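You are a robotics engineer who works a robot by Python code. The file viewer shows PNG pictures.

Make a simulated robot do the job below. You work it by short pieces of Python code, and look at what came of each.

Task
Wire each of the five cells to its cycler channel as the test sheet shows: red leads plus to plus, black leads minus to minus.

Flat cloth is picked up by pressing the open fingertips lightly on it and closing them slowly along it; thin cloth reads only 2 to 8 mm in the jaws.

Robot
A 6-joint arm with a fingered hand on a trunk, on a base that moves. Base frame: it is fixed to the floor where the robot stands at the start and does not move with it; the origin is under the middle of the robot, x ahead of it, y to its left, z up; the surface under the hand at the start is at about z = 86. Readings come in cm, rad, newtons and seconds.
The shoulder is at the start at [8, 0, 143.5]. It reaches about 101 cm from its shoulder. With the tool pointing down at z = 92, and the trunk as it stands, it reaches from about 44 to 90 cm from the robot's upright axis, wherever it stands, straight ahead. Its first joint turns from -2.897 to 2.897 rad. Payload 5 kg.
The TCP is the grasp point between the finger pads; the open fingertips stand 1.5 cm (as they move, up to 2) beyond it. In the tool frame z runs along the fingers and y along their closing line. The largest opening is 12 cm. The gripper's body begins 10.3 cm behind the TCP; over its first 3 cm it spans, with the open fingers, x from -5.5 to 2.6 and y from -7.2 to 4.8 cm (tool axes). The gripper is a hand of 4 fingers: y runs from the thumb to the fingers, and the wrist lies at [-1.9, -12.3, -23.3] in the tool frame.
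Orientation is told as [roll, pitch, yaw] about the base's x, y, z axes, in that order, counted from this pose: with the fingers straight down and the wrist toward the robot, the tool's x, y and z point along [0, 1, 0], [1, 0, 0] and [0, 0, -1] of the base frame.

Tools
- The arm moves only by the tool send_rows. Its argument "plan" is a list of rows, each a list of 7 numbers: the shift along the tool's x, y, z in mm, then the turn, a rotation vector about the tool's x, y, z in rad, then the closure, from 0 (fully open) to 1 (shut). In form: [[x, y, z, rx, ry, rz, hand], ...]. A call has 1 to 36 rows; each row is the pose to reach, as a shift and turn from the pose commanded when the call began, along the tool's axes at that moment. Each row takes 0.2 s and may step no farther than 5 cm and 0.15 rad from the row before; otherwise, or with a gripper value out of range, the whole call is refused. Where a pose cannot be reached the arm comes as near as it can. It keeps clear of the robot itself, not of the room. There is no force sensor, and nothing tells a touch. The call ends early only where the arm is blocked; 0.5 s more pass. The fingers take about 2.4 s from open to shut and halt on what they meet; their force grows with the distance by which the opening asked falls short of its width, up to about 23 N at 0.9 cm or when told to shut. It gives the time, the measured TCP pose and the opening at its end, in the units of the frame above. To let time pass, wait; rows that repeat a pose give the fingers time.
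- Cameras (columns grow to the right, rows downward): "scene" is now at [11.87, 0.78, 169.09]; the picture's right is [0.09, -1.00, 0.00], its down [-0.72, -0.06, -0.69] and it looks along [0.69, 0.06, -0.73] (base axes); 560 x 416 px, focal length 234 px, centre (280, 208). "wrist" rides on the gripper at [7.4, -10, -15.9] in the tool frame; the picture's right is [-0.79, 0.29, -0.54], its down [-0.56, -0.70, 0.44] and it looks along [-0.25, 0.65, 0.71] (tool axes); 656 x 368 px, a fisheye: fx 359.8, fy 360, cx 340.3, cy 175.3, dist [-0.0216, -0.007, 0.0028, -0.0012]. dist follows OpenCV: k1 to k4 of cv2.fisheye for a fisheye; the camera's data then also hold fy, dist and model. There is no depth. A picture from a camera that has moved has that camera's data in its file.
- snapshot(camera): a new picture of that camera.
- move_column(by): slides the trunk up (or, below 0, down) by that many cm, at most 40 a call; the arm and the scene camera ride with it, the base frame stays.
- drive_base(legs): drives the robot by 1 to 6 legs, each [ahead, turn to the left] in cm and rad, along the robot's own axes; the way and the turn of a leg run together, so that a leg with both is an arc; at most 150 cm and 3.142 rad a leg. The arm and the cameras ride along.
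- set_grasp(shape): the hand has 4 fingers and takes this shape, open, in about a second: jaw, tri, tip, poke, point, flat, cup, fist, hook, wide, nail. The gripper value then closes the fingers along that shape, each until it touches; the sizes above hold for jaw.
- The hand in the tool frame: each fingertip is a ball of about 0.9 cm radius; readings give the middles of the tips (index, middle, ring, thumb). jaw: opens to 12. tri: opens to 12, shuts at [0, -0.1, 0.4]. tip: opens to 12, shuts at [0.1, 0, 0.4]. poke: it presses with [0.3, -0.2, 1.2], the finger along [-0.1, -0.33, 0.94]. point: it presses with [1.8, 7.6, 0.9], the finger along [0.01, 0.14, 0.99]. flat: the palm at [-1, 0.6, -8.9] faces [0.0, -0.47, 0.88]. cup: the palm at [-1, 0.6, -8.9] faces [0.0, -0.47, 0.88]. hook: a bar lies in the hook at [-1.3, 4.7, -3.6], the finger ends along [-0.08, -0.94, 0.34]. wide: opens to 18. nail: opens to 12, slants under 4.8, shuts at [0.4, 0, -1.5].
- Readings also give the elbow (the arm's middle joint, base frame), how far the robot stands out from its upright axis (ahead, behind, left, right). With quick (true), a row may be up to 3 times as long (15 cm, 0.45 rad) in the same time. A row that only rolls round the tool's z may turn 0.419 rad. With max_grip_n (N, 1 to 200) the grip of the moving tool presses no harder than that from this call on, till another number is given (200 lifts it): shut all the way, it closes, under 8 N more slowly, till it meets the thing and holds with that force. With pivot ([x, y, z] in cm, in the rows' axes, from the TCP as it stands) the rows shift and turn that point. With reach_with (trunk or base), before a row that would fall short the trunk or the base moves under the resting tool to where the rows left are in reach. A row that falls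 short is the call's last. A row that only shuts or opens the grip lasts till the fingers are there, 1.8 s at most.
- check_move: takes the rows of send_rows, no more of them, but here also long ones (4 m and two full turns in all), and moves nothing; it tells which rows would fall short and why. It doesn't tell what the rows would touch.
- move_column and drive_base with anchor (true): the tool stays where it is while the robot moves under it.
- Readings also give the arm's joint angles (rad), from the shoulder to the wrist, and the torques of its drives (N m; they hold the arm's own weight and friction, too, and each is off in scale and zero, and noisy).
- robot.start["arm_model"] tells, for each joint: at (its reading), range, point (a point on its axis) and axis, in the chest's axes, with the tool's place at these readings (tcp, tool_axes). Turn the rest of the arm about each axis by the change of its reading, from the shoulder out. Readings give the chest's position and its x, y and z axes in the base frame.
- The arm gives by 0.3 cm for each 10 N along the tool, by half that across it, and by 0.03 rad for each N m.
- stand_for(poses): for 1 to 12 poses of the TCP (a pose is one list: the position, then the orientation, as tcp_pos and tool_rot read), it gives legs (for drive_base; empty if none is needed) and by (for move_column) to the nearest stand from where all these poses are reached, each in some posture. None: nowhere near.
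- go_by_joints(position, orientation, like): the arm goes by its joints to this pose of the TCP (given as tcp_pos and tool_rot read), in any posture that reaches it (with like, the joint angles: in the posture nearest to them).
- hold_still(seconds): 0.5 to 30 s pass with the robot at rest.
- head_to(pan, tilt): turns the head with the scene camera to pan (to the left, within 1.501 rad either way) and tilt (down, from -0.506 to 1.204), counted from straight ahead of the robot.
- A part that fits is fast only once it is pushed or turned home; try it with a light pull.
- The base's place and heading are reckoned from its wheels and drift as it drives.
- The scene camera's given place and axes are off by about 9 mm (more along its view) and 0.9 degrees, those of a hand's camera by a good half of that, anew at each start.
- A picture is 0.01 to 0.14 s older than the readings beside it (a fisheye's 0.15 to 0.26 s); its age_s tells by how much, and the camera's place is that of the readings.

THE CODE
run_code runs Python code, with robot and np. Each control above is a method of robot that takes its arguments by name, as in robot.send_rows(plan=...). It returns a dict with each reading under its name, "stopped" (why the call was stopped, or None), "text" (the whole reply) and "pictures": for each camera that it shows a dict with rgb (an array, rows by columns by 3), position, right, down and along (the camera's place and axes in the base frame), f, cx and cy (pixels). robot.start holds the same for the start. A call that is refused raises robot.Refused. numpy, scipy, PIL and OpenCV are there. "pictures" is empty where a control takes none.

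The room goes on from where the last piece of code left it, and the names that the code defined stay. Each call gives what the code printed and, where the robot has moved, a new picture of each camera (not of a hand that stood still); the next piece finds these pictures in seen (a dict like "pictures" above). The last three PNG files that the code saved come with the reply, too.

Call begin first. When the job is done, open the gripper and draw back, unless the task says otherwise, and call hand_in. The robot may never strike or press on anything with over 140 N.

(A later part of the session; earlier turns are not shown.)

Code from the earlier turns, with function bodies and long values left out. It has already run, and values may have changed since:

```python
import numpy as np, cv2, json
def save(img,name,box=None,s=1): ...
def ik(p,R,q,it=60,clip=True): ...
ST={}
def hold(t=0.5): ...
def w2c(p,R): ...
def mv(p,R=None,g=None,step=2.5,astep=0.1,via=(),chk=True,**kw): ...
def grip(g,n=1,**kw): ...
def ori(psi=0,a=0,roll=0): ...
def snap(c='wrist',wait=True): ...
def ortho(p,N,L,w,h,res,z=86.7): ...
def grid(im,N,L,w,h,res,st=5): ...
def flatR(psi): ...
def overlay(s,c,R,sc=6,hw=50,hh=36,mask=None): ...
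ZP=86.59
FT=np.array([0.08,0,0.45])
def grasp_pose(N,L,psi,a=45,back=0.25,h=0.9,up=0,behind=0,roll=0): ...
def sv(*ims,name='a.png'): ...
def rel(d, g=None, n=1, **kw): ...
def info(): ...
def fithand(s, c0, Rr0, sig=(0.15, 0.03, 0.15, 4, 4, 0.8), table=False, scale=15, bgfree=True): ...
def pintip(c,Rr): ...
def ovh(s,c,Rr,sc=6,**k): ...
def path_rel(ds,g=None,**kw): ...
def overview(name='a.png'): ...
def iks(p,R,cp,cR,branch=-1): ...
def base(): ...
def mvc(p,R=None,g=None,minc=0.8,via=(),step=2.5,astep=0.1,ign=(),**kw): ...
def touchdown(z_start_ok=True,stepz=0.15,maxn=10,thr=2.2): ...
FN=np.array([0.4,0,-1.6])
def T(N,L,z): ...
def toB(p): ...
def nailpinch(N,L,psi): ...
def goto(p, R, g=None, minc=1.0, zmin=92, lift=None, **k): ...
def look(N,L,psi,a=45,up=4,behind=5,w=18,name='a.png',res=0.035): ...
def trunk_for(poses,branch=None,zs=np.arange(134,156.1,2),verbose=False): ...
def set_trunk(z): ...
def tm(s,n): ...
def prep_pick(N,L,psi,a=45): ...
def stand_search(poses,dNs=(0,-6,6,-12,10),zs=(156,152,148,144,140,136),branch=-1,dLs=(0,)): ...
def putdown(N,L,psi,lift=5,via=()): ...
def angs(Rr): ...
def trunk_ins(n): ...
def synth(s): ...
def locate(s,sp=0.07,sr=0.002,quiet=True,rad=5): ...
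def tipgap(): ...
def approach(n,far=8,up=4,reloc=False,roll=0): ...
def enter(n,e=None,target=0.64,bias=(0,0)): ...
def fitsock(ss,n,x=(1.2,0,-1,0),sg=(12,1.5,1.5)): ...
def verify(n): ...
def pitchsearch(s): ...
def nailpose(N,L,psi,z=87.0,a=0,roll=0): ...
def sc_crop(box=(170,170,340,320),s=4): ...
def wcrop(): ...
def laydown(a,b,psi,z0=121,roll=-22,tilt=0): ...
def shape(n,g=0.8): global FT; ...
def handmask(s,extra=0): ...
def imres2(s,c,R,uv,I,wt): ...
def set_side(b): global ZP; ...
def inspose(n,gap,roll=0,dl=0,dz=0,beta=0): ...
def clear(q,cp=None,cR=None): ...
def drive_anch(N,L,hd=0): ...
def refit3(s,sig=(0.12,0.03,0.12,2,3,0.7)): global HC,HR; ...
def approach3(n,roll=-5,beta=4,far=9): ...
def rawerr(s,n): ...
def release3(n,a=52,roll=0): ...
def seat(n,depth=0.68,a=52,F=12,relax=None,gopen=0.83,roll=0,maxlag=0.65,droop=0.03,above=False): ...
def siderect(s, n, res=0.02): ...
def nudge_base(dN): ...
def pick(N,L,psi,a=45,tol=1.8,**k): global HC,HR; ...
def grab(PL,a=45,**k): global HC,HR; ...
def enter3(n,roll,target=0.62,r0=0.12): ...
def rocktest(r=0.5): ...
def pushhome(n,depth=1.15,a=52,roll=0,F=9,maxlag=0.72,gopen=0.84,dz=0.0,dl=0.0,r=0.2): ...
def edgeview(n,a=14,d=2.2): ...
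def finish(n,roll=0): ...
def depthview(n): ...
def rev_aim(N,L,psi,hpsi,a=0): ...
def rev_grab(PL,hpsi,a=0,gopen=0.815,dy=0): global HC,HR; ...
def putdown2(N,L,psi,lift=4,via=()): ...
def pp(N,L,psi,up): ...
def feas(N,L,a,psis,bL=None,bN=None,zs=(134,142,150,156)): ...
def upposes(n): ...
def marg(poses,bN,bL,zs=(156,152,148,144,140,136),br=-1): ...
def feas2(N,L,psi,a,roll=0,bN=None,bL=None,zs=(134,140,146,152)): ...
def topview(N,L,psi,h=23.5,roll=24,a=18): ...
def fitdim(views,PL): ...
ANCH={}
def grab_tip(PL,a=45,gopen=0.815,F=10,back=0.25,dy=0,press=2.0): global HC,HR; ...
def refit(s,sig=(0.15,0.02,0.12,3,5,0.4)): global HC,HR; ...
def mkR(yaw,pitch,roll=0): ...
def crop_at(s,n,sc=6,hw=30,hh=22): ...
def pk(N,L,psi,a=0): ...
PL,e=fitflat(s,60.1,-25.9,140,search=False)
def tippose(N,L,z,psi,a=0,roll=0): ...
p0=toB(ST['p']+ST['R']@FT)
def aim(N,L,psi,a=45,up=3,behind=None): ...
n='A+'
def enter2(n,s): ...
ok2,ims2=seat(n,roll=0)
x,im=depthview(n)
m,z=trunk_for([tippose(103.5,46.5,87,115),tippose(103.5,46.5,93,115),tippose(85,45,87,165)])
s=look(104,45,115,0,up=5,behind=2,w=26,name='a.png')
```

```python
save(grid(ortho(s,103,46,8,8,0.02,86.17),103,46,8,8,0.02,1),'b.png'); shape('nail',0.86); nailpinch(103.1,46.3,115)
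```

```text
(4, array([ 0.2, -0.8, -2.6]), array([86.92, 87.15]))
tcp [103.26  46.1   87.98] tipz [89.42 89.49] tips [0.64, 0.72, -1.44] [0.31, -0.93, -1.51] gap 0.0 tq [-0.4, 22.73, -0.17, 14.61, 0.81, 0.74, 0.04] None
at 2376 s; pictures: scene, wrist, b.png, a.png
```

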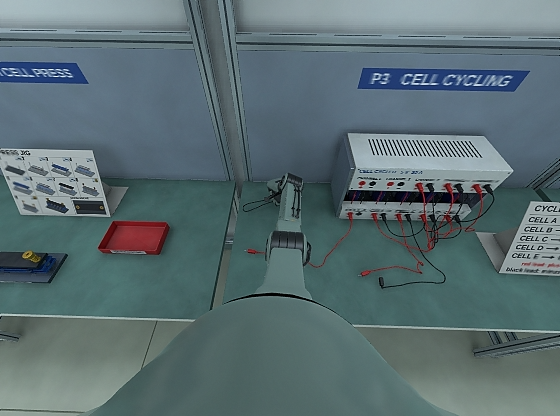

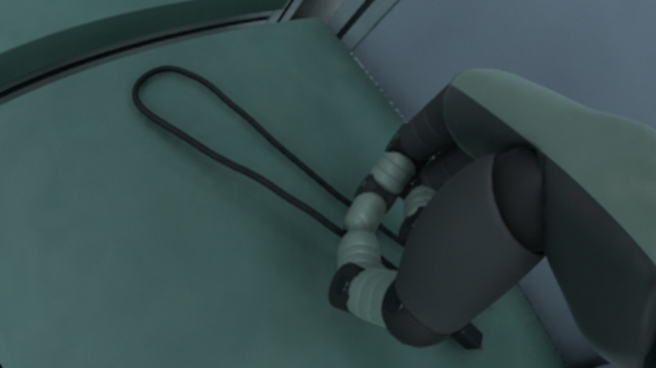

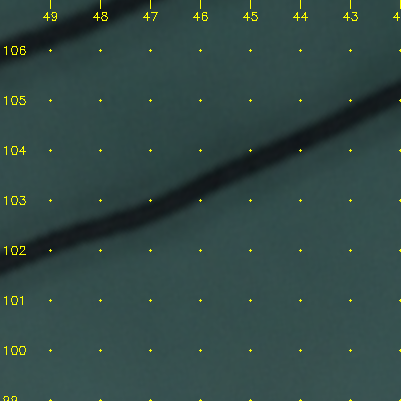

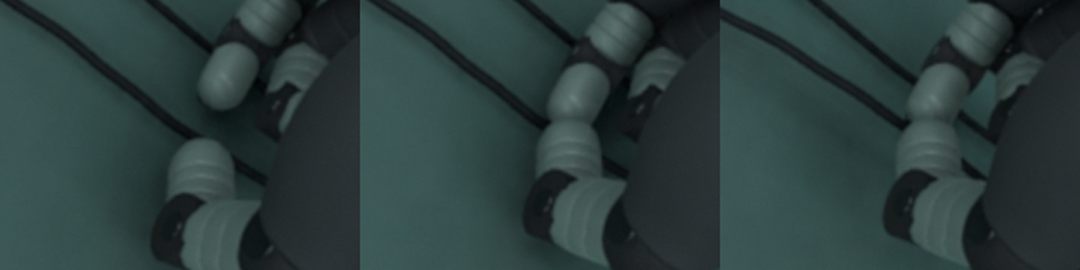

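```python
def npose(N,L,z,psi): R=ori(psi,0); return T(N,L,z)-R@FN,R
mvc(*npose(84,42,88.0,170),via=[npose(95,45,88.6,140)],step=0.8,ign=('table',)); mv(*npose(83.5,42,87.4,170),step=0.5); hold(0.5); grip(0.8,2); rel([0,0,7],n=4); shape('tip')
goto(T(80,22,108),ori(90,15)); s=snap(); S=overview('a.png')
```

```text
at 2393 s; pictures: scene, wrist, a.png
```

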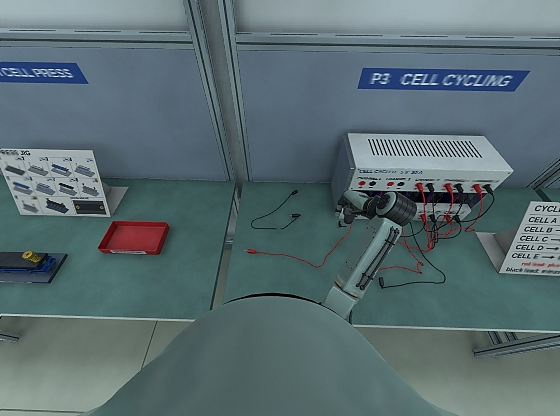

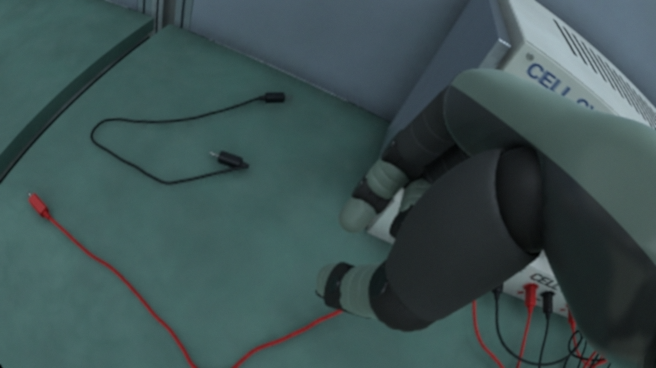

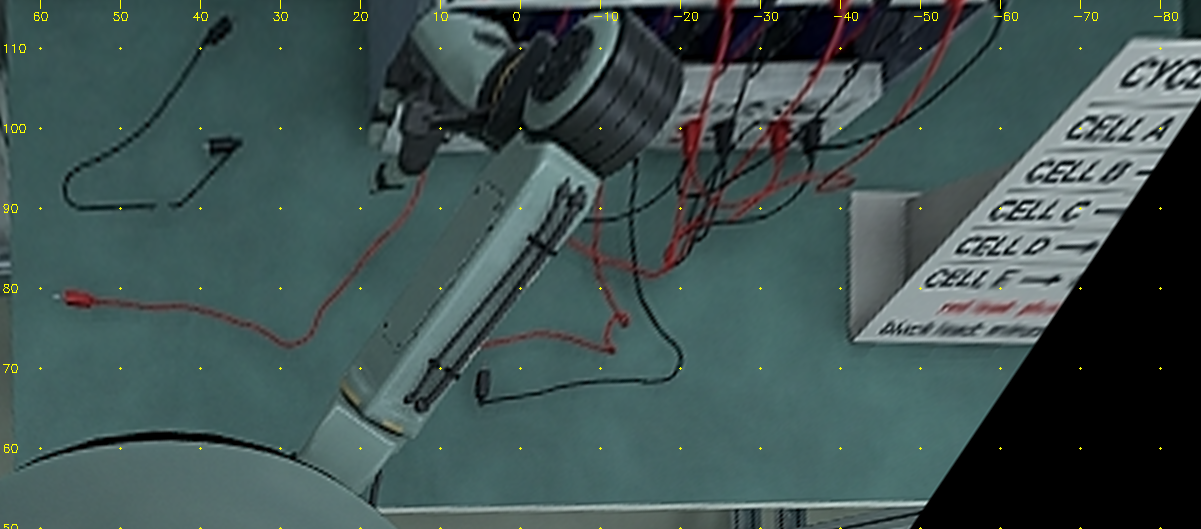

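```python
s=topview(96.7,37,90,h=26); save(grid(ortho(s,96,38,18,18,0.025,86.8),96,38,18,18,0.025,2),'a.png')
```

```text
Traceback (most recent call last):
  File "code214", line 1, in <module>
    s=topview(96.7,37,90,h=26); save(grid(ortho(s,96,38,18,18,0.025,86.8),96,38,18,18,0.025,2),'a.png')
  File "code171", line 3, in topview
    goto(Pv,Rv,step=1.5); return snap()
    ~~~~^^^^^^^^^^^^^^^^
  File "code63", line 12, in goto
    if q is None: raise RuntimeError('no ik; '+msg)
                  ^^^^^^^^^^^^^^^^^^^^^^^^^^^^^^^^^
RuntimeError: no ik; path bad err 0.50 jump 0.52 q [ 0.31  1.15  0.    0.03  0.35 -1.03 -0.26]
at 2393 s; pictures: none, as the robot has not moved
```

```python
z=prep_pick(96.7,37,92,42); set_trunk(z); s=look(96.7,37,92,42,up=4,behind=5,w=18,name='a.png',res=0.025)
```

```text
pick margin 0.34 146.0
at 2398 s; pictures: scene, wrist, a.png
```

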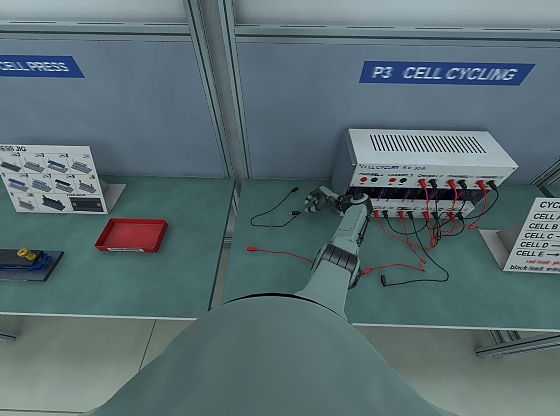

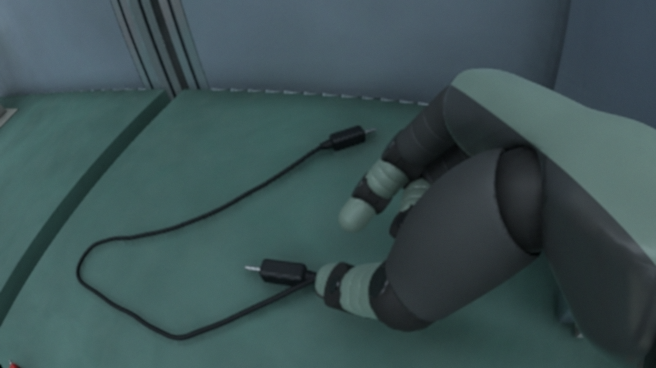

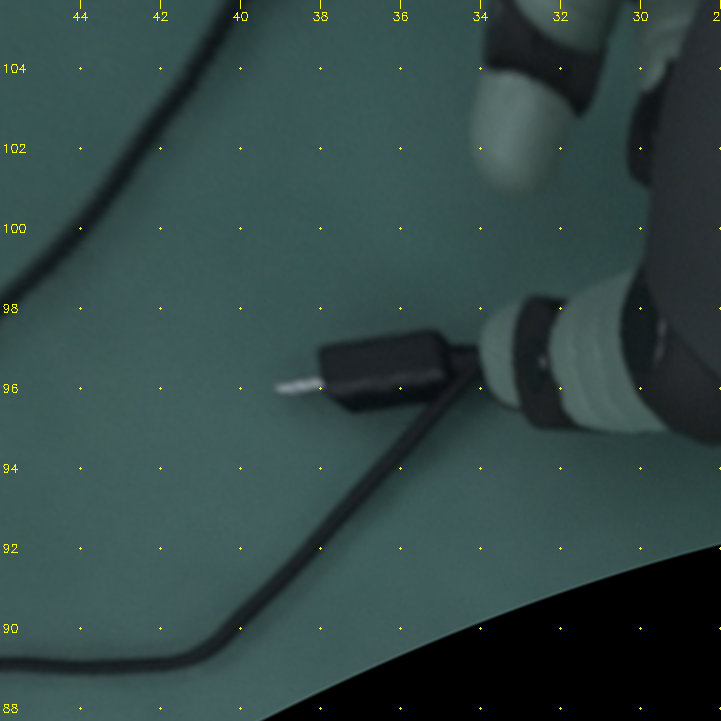

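```python
m,z=trunk_for([tippose(93.8,39.2,87,170),tippose(99,37.5,87,170),tippose(94,39,93,170)]); print(m,z); set_trunk(z)
goto(*tippose(93.8,39.2,93,170)); grip(1.0,3,max_grip_n=8); mvc(*tippose(93.7,39.2,87.7,170),step=1.0); hold(0.5); print(touchdown(thr=2.0,maxn=6)); rel([0,0,0.2]); p0=toB(ST['p']+ST['R']@FT); print(p0.round(2))
mv(*tippose(99.6,36.6,p0[2],170),via=[tippose(97,38.6,p0[2],170)],step=0.5); rel([0,0,5],n=4); grip(0.8)
s=look(97,35,30,30,up=6,behind=6,w=18,name='a.png',res=0.025)
```

```text
0.08297874020832242 134.0
Traceback (most recent call last):
  File "code216", line 2, in <module>
    goto(*tippose(93.8,39.2,93,170)); grip(1.0,3,max_grip_n=8); mvc(*tippose(93.7,39.2,87.7,170),step=1.0); hold(0.5); print(touchdown(thr=2.0,maxn=6)); rel([0,0,0.2]); p0=toB(ST['p']+ST['R']@FT); print(p0.round(2))
    ~~~~^^^^^^^^^^^^^^^^^^^^^^^^^^^^
  File "code63", line 13, in goto
    return goq(q,g,minc,min(zmin,p[2]-0.5,ST['p'][2]-0.5))
  File "code67", line 28, in goq
    raise RuntimeError('goq'+err)
RuntimeError: goq {'cycler': (0.9, 16), 'sheet': (52.4, 19), 'wall': (16.2, 9), 'table': (5.6, 6)} {'cycler': (0.9, 16), 'sheet': (52.4, 19), 'wall': (13.5, 9), 'table': (5.6, 6)} {'cycler': (0.9, 16), 'sheet': (52.4, 19), 'wall': (15.7, 9), 'table': (5.6, 6)} {'cycler': (0.5, 17), 'sheet': (52.4, 19), 'wall': (11.5, 6), 'table': (5.6, 6)} {'cycler': (0.9, 16), 'sheet': (52.4, 19), 'wall': (13.0, 6), 'table': (5.6, 6)} {'cycler': (-0.1, 17), 'sheet': (52.4, 19), 'wall': (10.5, 6), 'table': (5.6, 6)} {'cycler': (0.9, 16), 'sheet': (52.4, 19), 'wall': (16.8, 3), 'table': (5.6, 6)}
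at 2400 s; pictures: scene, wrist
```

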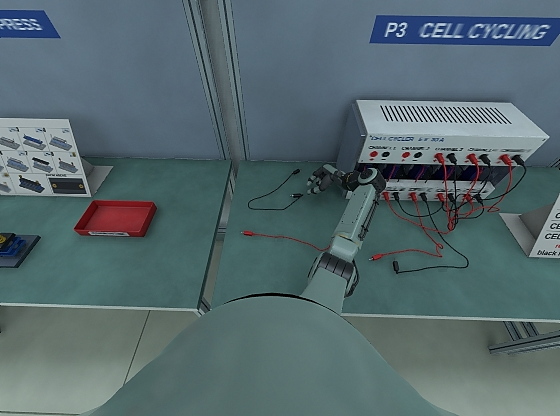

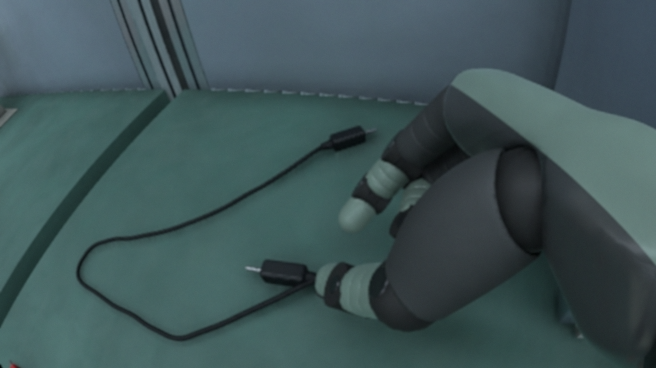

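```python
mvc(ST['p']+(T(-3,9,3)-T(0,0,0)),ST['R'],minc=0.5,step=1.2)
m,z=trunk_for([tippose(93.9,39.4,87,35),tippose(99.6,36.6,87,35),tippose(94,39,93,35)]); print(m,z); set_trunk(z)
goto(*tippose(93.9,39.4,93,35)); grip(1.0,3,max_grip_n=8); mvc(*tippose(93.8,39.4,87.7,35),step=1.0); hold(0.5); print(touchdown(thr=2.0,maxn=6)); rel([0,0,0.2]); p0=toB(ST['p']+ST['R']@FT); print(p0.round(2))
mv(*tippose(99.4,37.0,p0[2],35),via=[tippose(96.8,39.0,p0[2],35)],step=0.5); rel([0,0,5],n=4); grip(0.8)
s=look(97,35,30,30,up=6,behind=6,w=18,name='a.png',res=0.025)
```

```text
0.3266 140.0
(5, array([ 0.8,  1.3, -3.8]), array([87.07, 87.37]))
[93.72 39.43 87.13]
at 2423 s; pictures: scene, wrist, a.png
```

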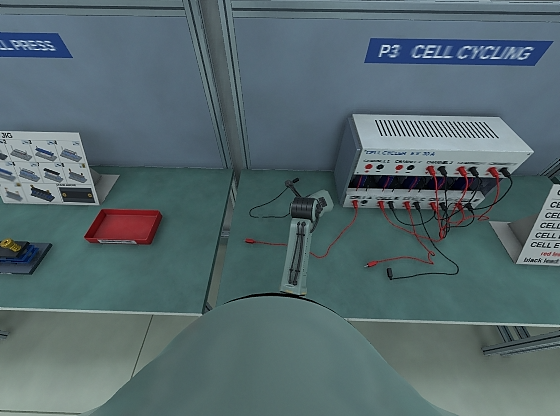

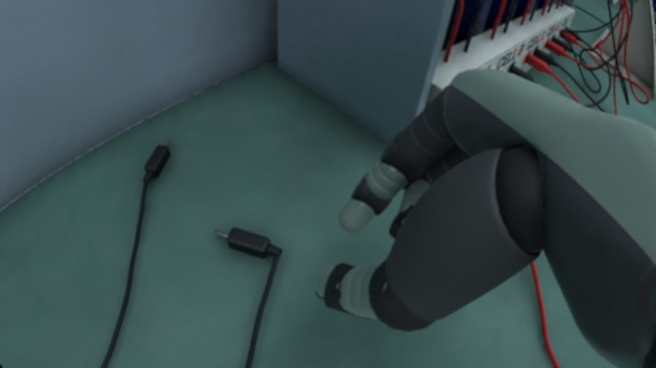

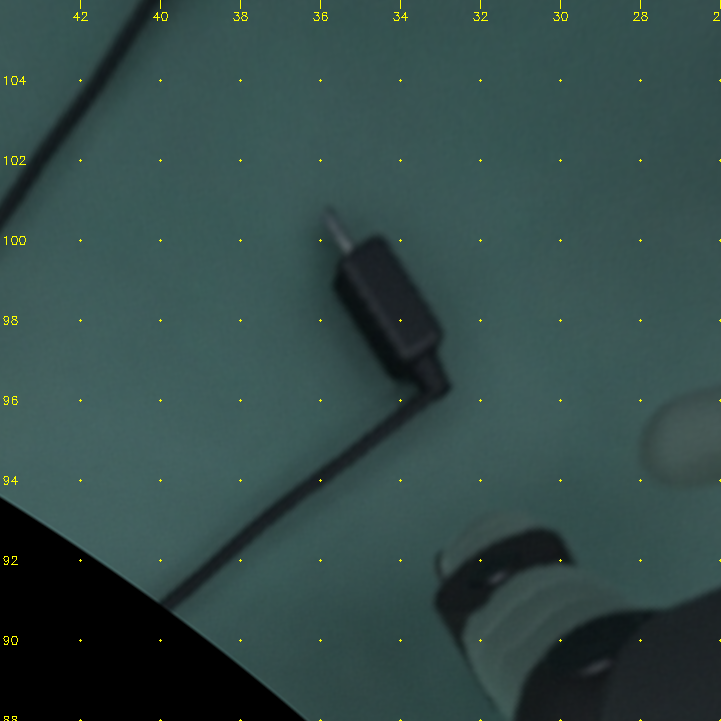

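```python
z=prep_pick(98.35,34.3,31,43); set_trunk(z); ok=pick(98.35,34.3,31,43); print(ok); info()
```

```text
pick margin 0.35 140.0
[(np.float64(4.1), [98.34, 34.34, 32.26]), (np.float64(4.0), [98.34, 34.34, 32.31])]
down 6 4.4 [87.18 87.4 ]
refit [ 3.4 47.9] c [-0.1  -0.22  1.11] tip [ 1.81 -0.38  3.23] res 5.5 gap 3.02
tips [[0.16, 1.1, 0.56], [0.21, -1.59, 0.43]] [[0.28, 1.28, 0.58], [0.12, -1.74, 0.23]]
angs [ 4.4 43.4] [ 3.4 47.9] res 5.5 c [-0.12 -0.18  1.01] [-0.07 -0.26  1.11] [-0.1  -0.22  1.11] tip [ 2.   -0.48  3.07] [ 1.81 -0.38  3.23]
True
tcp [97.9  33.85 89.84] tipz [89.6  89.76] tips [0.28, 1.28, 0.58] [0.12, -1.74, 0.23] gap 0.88 tq [-0.85, 15.12, -0.35, 16.05, -0.41, 1.51, -0.1] None
at 2436 s; pictures: scene, wrist, a.png
```

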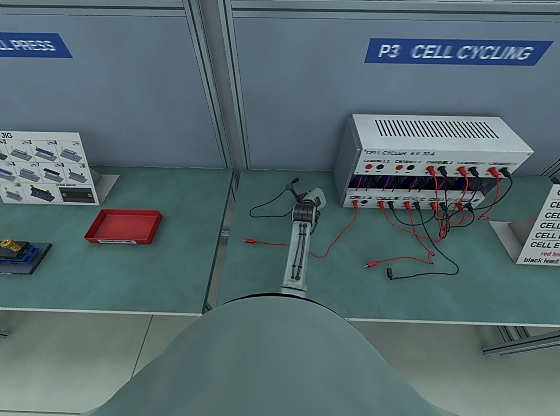

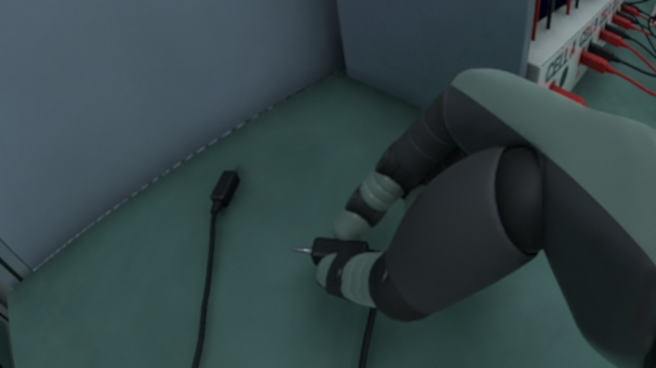

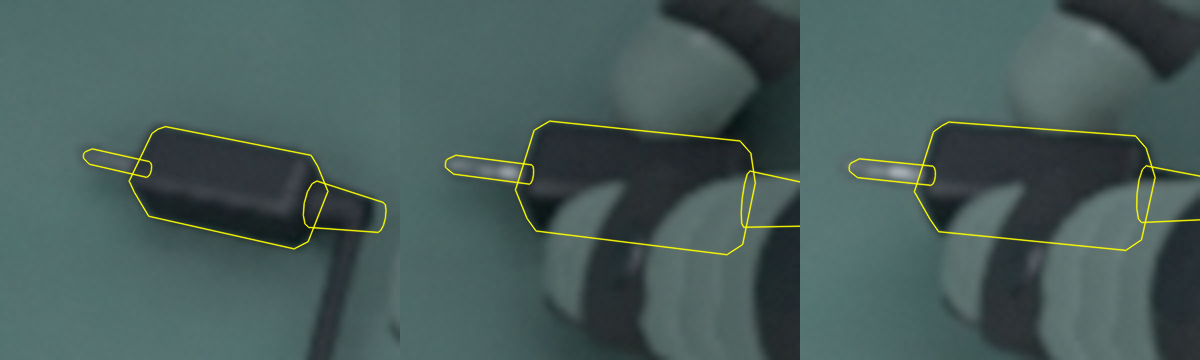

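```python
n='A-'; rel([0,0,2],n=2); mvc(T(86,29,93),ori(10,43),step=1.2); mvc(T(81,14,94.5),ori(0,43),step=1.2); trunk_ins(n); goto(*inspose(n,7,dz=2.5,roll=6),step=1.2); hold(0.5); s=snap(); print(s['tips'][[0,3]].tolist()); mid=s['tips'][[0,3],1].mean()
res=[]
for yw in (-2,1,4):
    c,Rr,d,e=fithand(s,np.array([-0.1,mid+0.04,1.1]),mkR(yw,43,0),sig=(0.4,0.02,0.4,5,8,2.5)); res.append((e,c,Rr)); print(yw,c.round(2),angs(Rr),pintip(c,Rr).round(2),round(e,2))
sv(*[ovh(s,c,Rr,4,hh=45) for e,c,Rr in res])
```

```text
ins margin 0.35 140.0
[[0.28, 1.28, 0.58], [0.19, -1.77, 0.35]]
-2 [-0.07 -0.19  1.18] [ 0.8 46.7] [ 1.89 -0.23  3.26] 6.64
1 [-0.07 -0.2   1.18] [ 1.1 46.4] [ 1.91 -0.25  3.25] 6.69
4 [-0.06 -0.2   1.17] [ 1.3 46.2] [ 1.91 -0.26  3.23] 6.69
at 2446 s; pictures: scene, wrist, a.png
```

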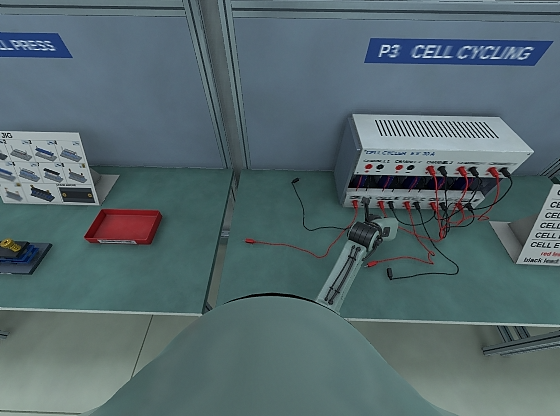

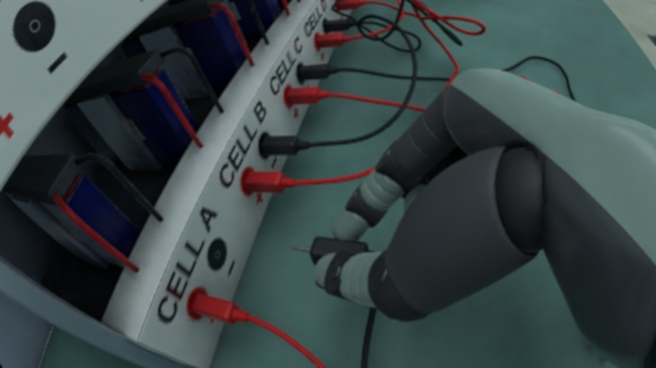

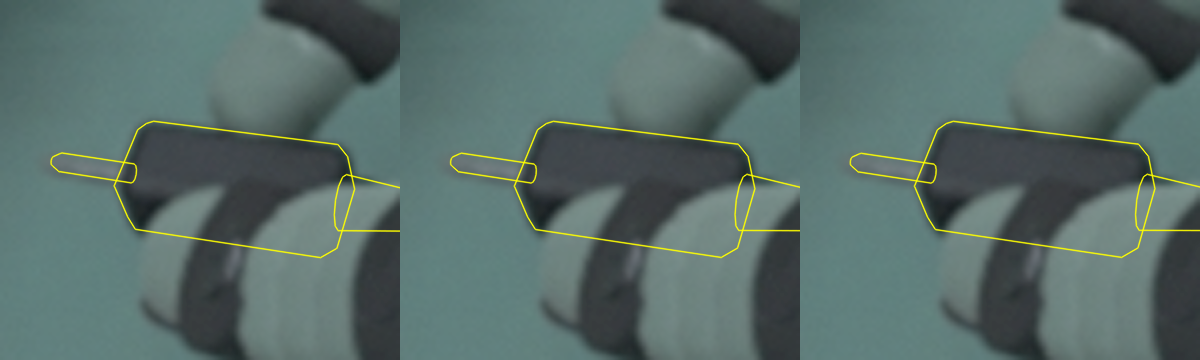

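```python
e,HC,HR=res[1]; ANCH.update(y=-0.2,yaw=1.4,mid=mid)
s,im=approach(n,far=5,up=1.5,roll=6); sv(im,crop_at(s,n)); ok=enter2(n,s); print(ok)
```

```text
refit [ 1.5 46.5] c [-0.07 -0.19  1.18] tip [ 1.89 -0.27  3.25] res 5.5 gap 3.05
refit [ 1.4 46.1] c [-0.07 -0.19  1.18] tip [ 1.91 -0.27  3.23] res 5.8 gap 3.05
loc 8 [-0.13 -0.07  0.  ] [-0.2 -0.   1.1] rms 0.06
err [-1.32  0.04 -0.06] [0.2 0.2] [[0.28, 1.28, 0.58], [0.19, -1.77, 0.35]]
[-0.42 -0.05 -0.06]
-0.1 [-0.05  0.03 -0.12] [-1.6  0.5  0.7] 3.05
0.04 [ 0.1  -0.01 -0.16] [ 2.6 -1.1 -2.3] 3.05
0.18 [ 0.18 -0.03 -0.18] [ 0.5  0.2 -0.3] 3.05
0.32 [ 0.32 -0.06  0.02] [ 4.3 -1.3 -2. ] 2.91
0.52 [ 0.43 -0.06 -0.03] [ 1.1  1.  -0.6] 2.83
0.72 [ 0.55 -0.03 -0.03] [ 3.3  0.2 -1. ] 2.74
0.92 [ 0.84 -0.12 -0.01] [ 4.7  0.4 -0.9] 2.75
True
at 2465 s; pictures: scene, wrist, a.png, b.png
```

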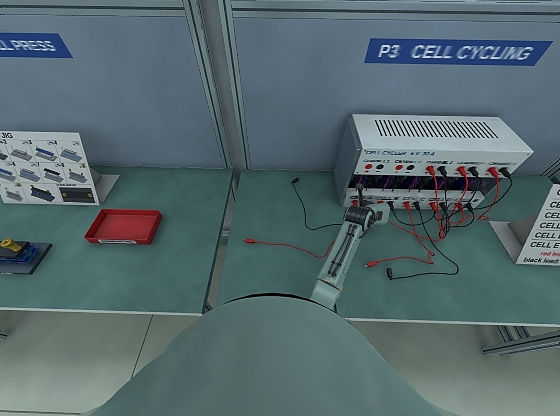

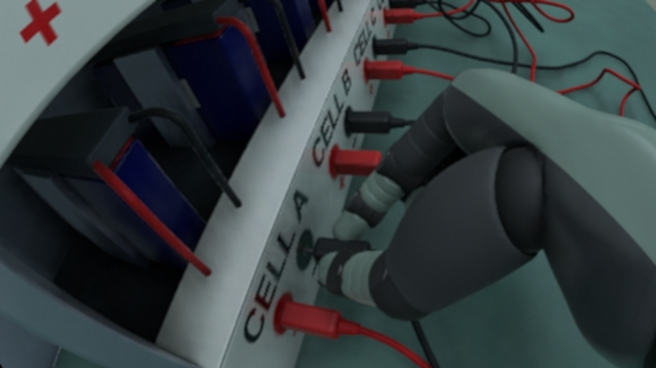

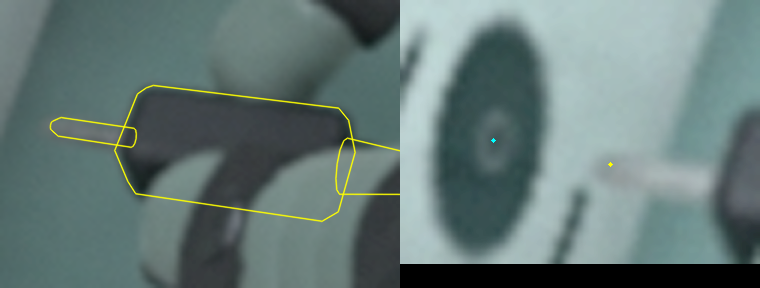

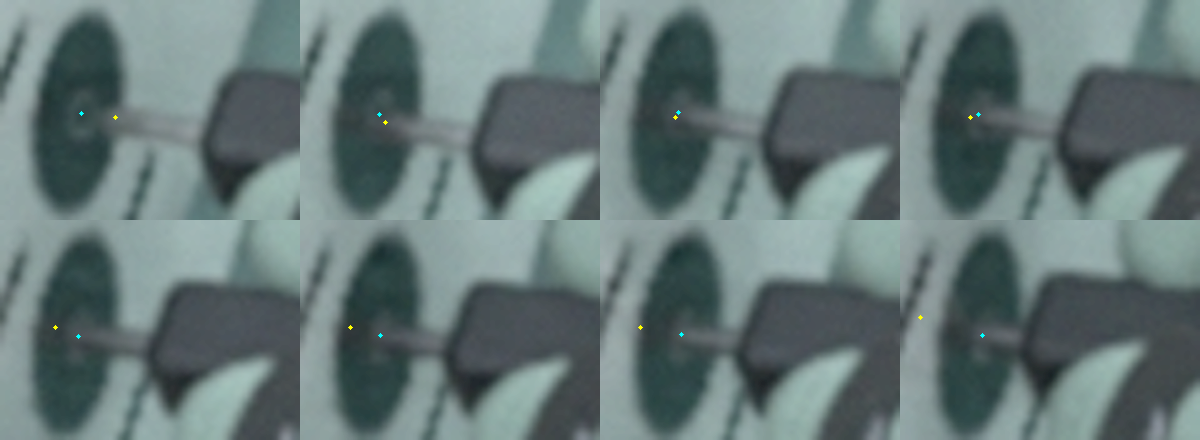

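```python
ok2,ims2=seat(n,roll=12); print(ok2); path_rel([[-0.3,0,0.8],[-1.5,0,2]]); x,im=depthview(n); sv(*ims2,im)
s=snap(); locate(s); save(np.hstack([siderect(s,'A-'),siderect(s,'A+'),siderect(s,'B+'),siderect(s,'B-')]),'b.png')
```

```text
regrip at [-2.46 -0.01 -0.07] [ 2. -0. -1.]
-2.35/0.19/0N -2.23/0.37/4N -2.19/0.53/6N -2.07/0.61/6N -1.72/0.46/9N -1.64/0.58/2N [-1.64  0.01 -0.03] [[0.18, 1.4], [0.11, -1.44]]
True
depth A- [ 1.2   2.29  1.75 -1.  ]
at 2490 s; pictures: scene, wrist, a.png, b.png
```

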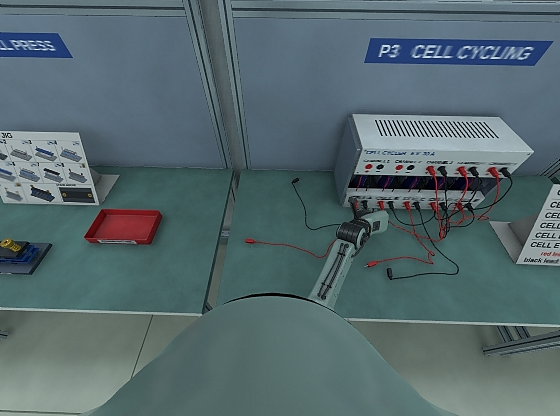

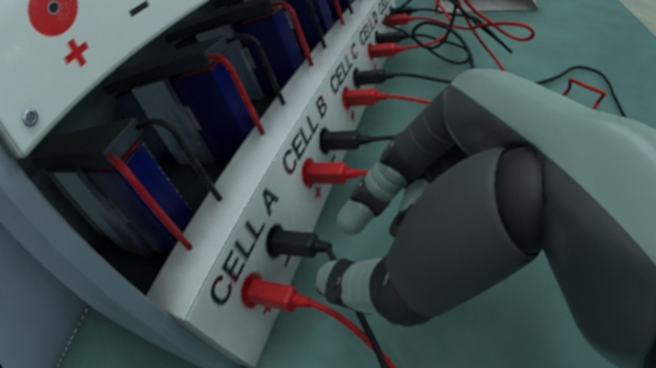

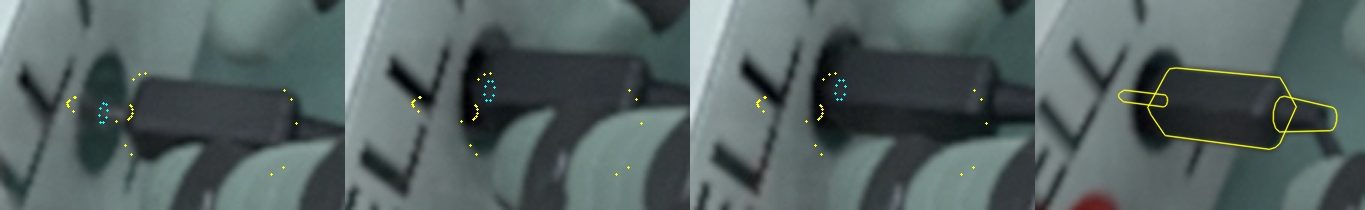

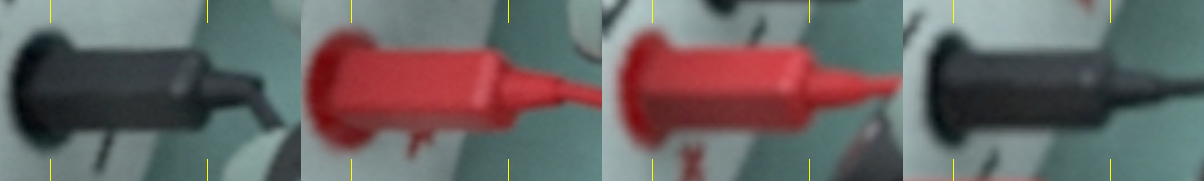

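```python
path_rel([[-1,0,2],[-3,0,4],[-6,0,6]]); set_trunk(148); goto(T(70,-2,110),ori(60,20)); S=overview('a.png')
```

```text
at 2497 s; pictures: scene, wrist, a.png
```

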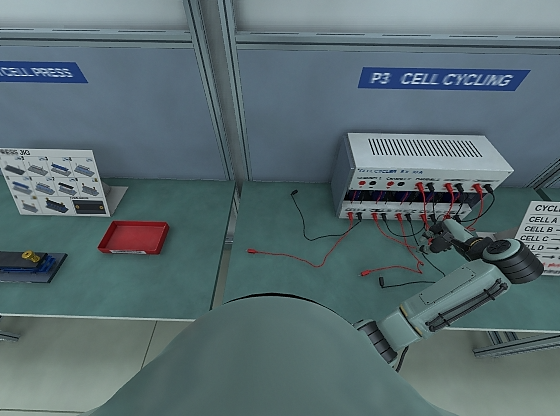

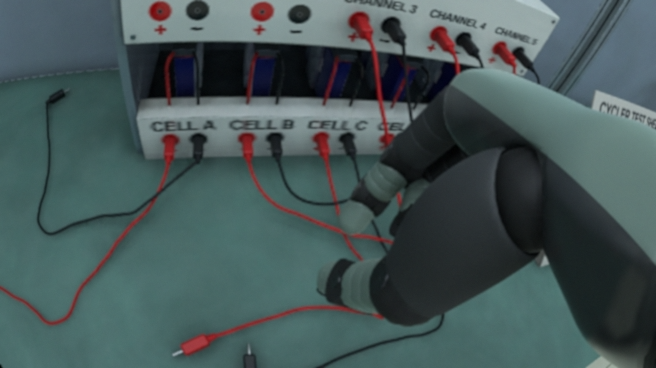

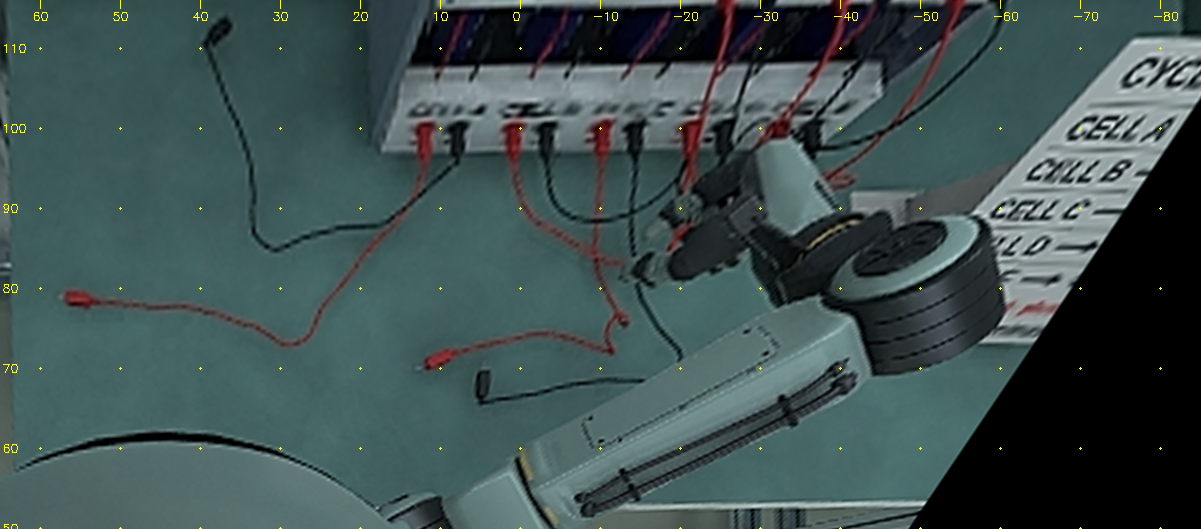

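```python
m,z=trunk_for([grasp_pose(110.7,37.5,135,0,up=5,behind=2),grasp_pose(110.7,37.5,135,0),grasp_pose(96,42,180,0)]); print(m,z)
for hp in (135,): 
    p,R=grasp_pose(110.7,37.5,hp,0); q=iks(p,R,np.r_[ST['cp'][:2],z or 140],ST['cR']); print(q, None if q is None else clear(q,cp=np.r_[ST['cp'][:2],z or 140]))
set_trunk(z); goto(T(85,38,106),ori(110,5)); p,R=grasp_pose(108.5,35,135,0,up=5); mvc(p,R,step=1.5); s=snap(); save(grid(ortho(s,110,38,14,14,0.025,86.8),110,38,14,14,0.025,2),'a.png')
```

```text
-9 None
None None
Traceback (most recent call last):
  File "code223", line 4, in <module>
    set_trunk(z); goto(T(85,38,106),ori(110,5)); p,R=grasp_pose(108.5,35,135,0,up=5); mvc(p,R,step=1.5); s=snap(); save(grid(ortho(s,110,38,14,14,0.025,86.8),110,38,14,14,0.025,2),'a.png')
    ~~~~~~~~~^^^
  File "code64", line 17, in set_trunk
    if abs(z-ST['cp'][2])>1.2: upd(robot.move_column(by=float(z-ST['cp'][2]),anchor=True))
           ~^~~~~~~~~~~~
TypeError: unsupported operand type(s) for -: 'NoneType' and 'float'
at 2497 s; pictures: none, as the robot has not moved
```

```python
m,z=trunk_for([tippose(98,34,87,15),tippose(95,34,94,15),tippose(82,37,87,0)]); print(m,z); set_trunk(z)
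goto(T(82,30,106),ori(30,10)); s=look(98,34,15,0,up=5,behind=4,name=None); save(grid(ortho(s,102,35,16,24,0.03,86.17),102,35,16,24,0.03,2),'a.png')
```

```text
0.24078681734807061 148.0
at 2504 s; pictures: scene, wrist, a.png
```

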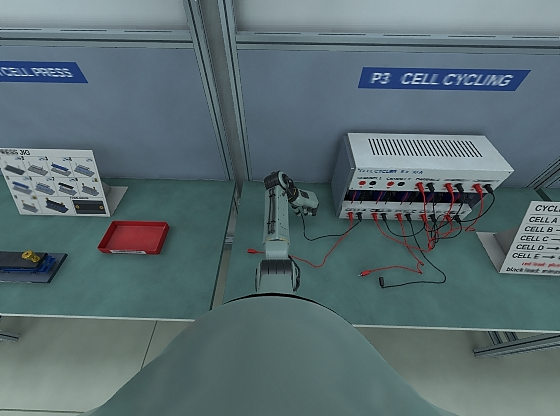

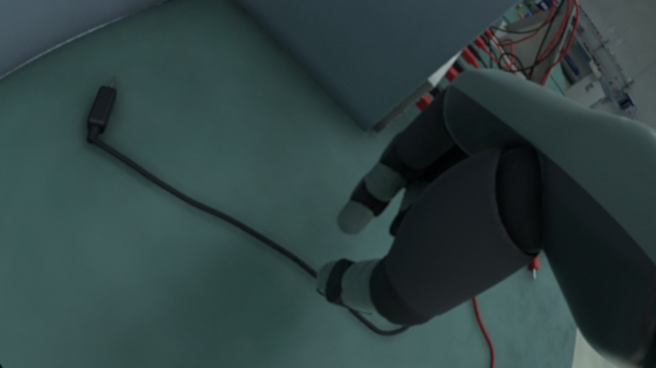

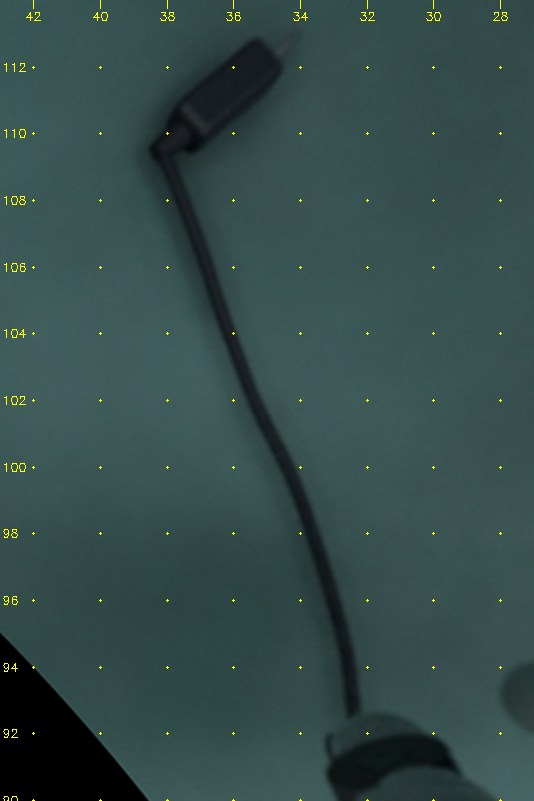

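```python
shape('nail',0.86); nailpinch(98,33.6,17); os_=None
mvc(*npose(81,31,87.8,15),via=[npose(93,32.8,88.2,17)],step=0.8,ign=('table',)); mv(*npose(80.5,31,87.4,15),step=0.5); hold(0.5); grip(0.8,2); rel([0,0,7],n=4); shape('tri')
s=look(95,33,15,0,up=7,behind=6,name=None); save(grid(ortho(s,93,33,20,24,0.03,86.8),93,33,20,24,0.03,2),'b.png')
```

```text
(3, array([-1.1,  1. , -2.6]), array([86.82, 87.03]))
tcp [97.83 33.25 88.21] tipz [89.57 89.78] tips [0.61, 0.57, -1.36] [0.25, -0.96, -1.58] gap 0.0 tq [-1.25, 21.9, 0.19, 13.55, -1.83, 0.15, 0.05] None
at 2531 s; pictures: scene, wrist, a.png, b.png
```

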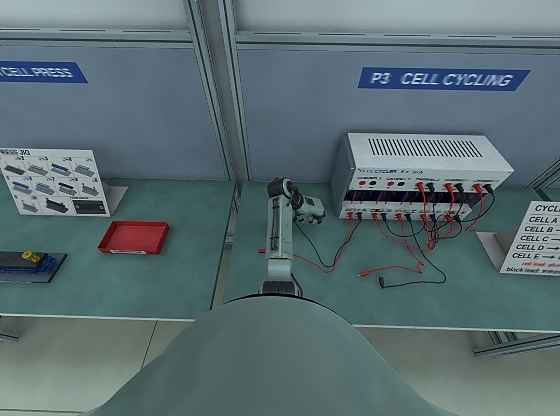

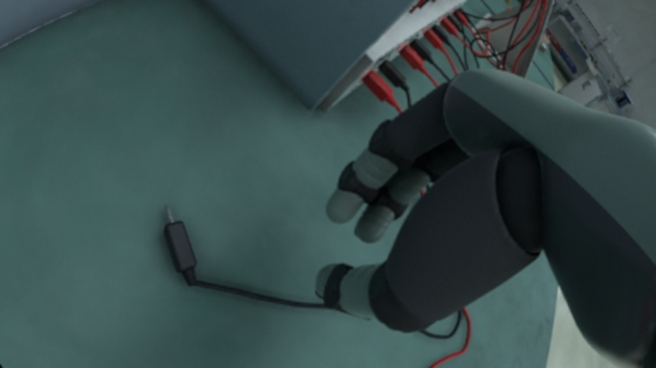

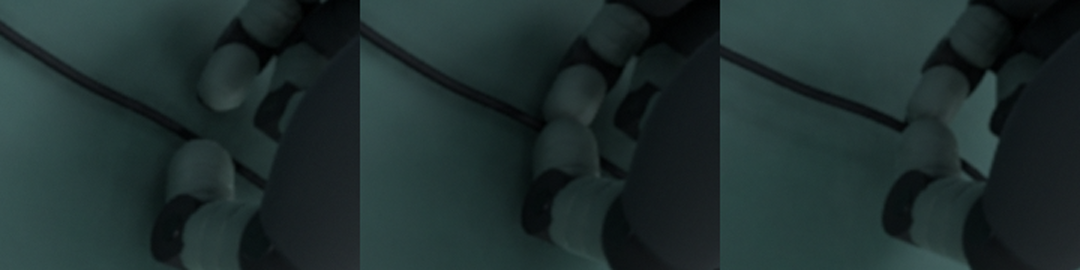

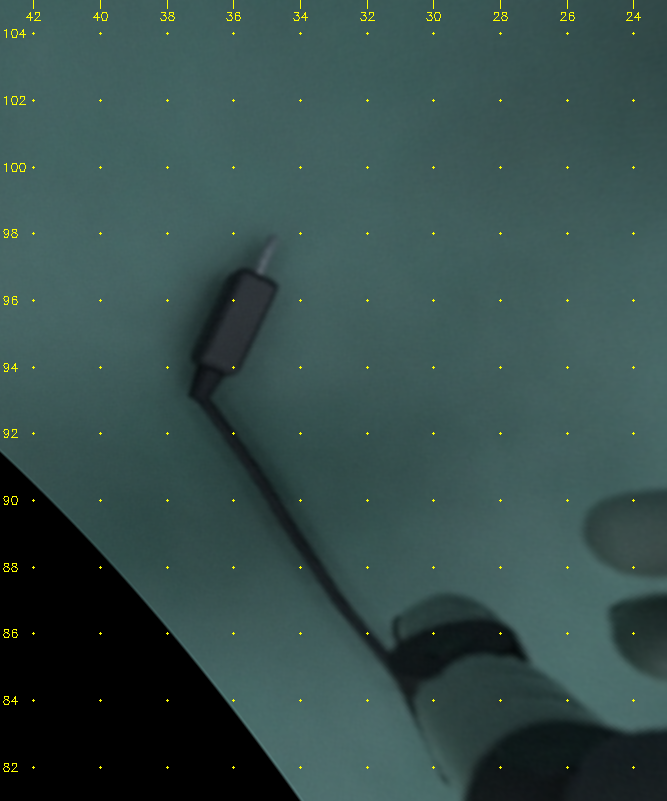

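```python
b=base(); print(b.round(2))
for bN,bL in ((b[0],b[1]),(26,b[1]),(26,45)):
    print(bN,bL,[marg([grasp_pose(95.35,36,ps,0),grasp_pose(95.35,36,ps,0,up=4,behind=2)],bN,bL,zs=(152,146,140,134)) for ps in (-23,-15)],marg(upposes('2-'),bN,bL,zs=(156,150)),marg(upposes('1+'),bN,bL,zs=(156,150)))
```

```text
[2.173e+01 4.104e+01 4.000e-02]
21.72696188654852 41.03612937174791 [(0.06, 140), (0.08, 140)] (-5.0, 156) (-5.0, 156)
26 41.03612937174791 [(0.08, 146), (0.12, 146)] (-5.0, 156) (-5.0, 156)
26 45 [(0.11, 146), (0.15, 146)] (-5.0, 156) (-5.0, 156)
at 2531 s; pictures: none, as the robot has not moved
```

```python
set_trunk(140); PL,s=aim(95.35,36,-22,0); print(ST['q'].round(2)); sv(overlay(s,T(PL[0],PL[1],ZP),flatR(PL[2]),4,hh=45),grid(ortho(s,95.3,36,14,14,0.035,86.8),95.3,36,14,14,0.035,2))
print(ik(*w2c(*grasp_pose(*PL,0)),ST['q']))
```

```text
Traceback (most recent call last):
  File "code227", line 1, in <module>
    set_trunk(140); PL,s=aim(95.35,36,-22,0); print(ST['q'].round(2)); sv(overlay(s,T(PL[0],PL[1],ZP),flatR(PL[2]),4,hh=45),grid(ortho(s,95.3,36,14,14,0.035,86.8),95.3,36,14,14,0.035,2))
                         ~~~^^^^^^^^^^^^^^^^
  File "code206", line 3, in aim
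    s=look(N,L,psi,a,up,behind,name=None); set_side(False); out=[]
  File "code63", line 16, in look
    if np.linalg.norm((p-ST['p'])[:2])>8 or Rot.from_matrix(R@ST['R'].T).magnitude()>0.5: goto(p+[0,0,5],R)
                                                                                          ~~~~^^^^^^^^^^^^^
  File "code63", line 12, in goto
    if q is None: raise RuntimeError('no ik; '+msg)
                  ^^^^^^^^^^^^^^^^^^^^^^^^^^^^^^^^^
RuntimeError: no ik; path bad err 2.60 jump 0.12 q [-0.08  0.78  0.    1.04 -0.64 -2.01  1.83]
at 2532 s; pictures: scene, wrist
```

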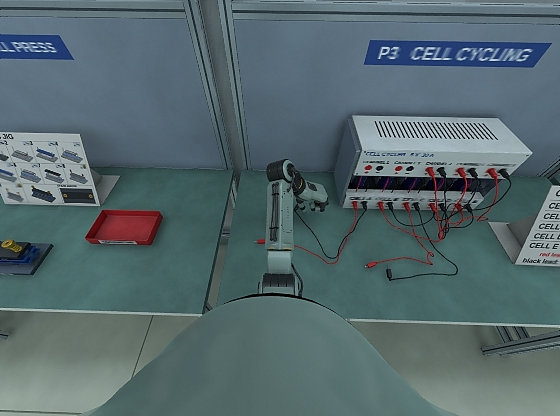

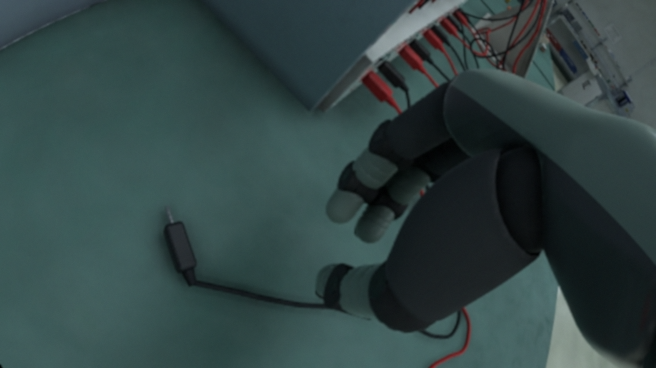

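```python
mvc(*grasp_pose(95.35,36,-5,4,up=4,behind=3.5),step=1.5); PL,s=aim(95.35,36,-22,4); print(ST['q'].round(2)); sv(overlay(s,T(PL[0],PL[1],ZP),flatR(PL[2]),4,hh=45),grid(ortho(s,95.3,36,14,14,0.035,86.8),95.3,36,14,14,0.035,2))
print(ik(*w2c(*grasp_pose(*PL,4)),ST['q']))
```

```text
[(np.float64(6.3), [95.43, 35.98, -26.6]), (np.float64(6.3), [95.43, 35.98, -26.64])]
[-0.1   0.72  0.    0.99 -0.63 -1.94  1.95]
(array([-0.06794566,  0.93214199,  0.        ,  0.49535083, -0.5736802 ,
       -1.73500388,  2.16258584]), np.float64(0.0004419833617514817))
at 2535 s; pictures: scene, wrist, a.png
```

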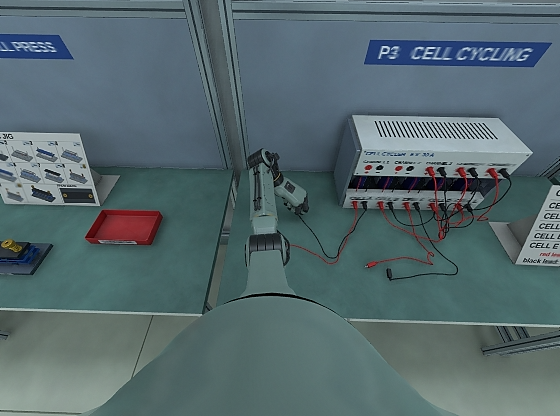

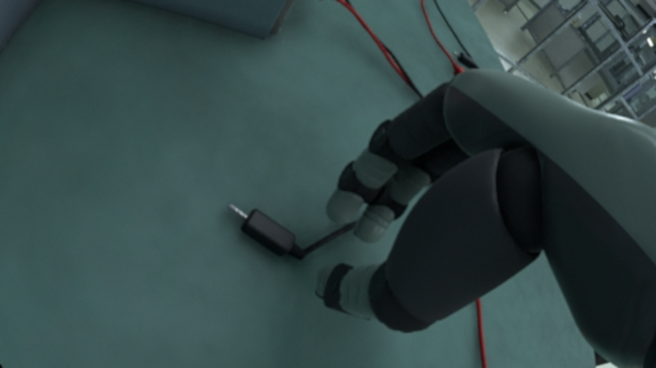

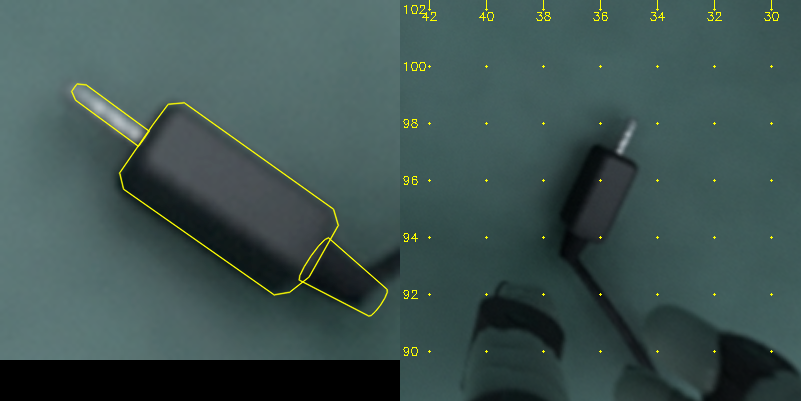

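```python
PL[2]=-25; ims=grab(PL,2); sv(*ims); info()
```

```text
down 6 1.1 [87.12 87.13 87.2 ]
tips [[1.11, 1.23, 0.55], [-1.13, 1.29, 0.38], [-0.08, -1.53, 0.28]]
angs [-0.6  1.8] [-1.   0.9] res 4.4 5.2 c [ 0.01 -0.11  0.98] [-0.04 -0.12  1.01] tip [ 2.82 -0.07  1.05]
tcp [95.38 36.16 89.86] tipz [89.34 89.58] tips [1.11, 1.23, 0.55] [-0.08, -1.53, 0.28] gap 1.01 tq [-0.66, 24.45, 0.51, 12.2, -1.78, -0.63, 0.12] None
at 2547 s; pictures: scene, wrist, a.png
```

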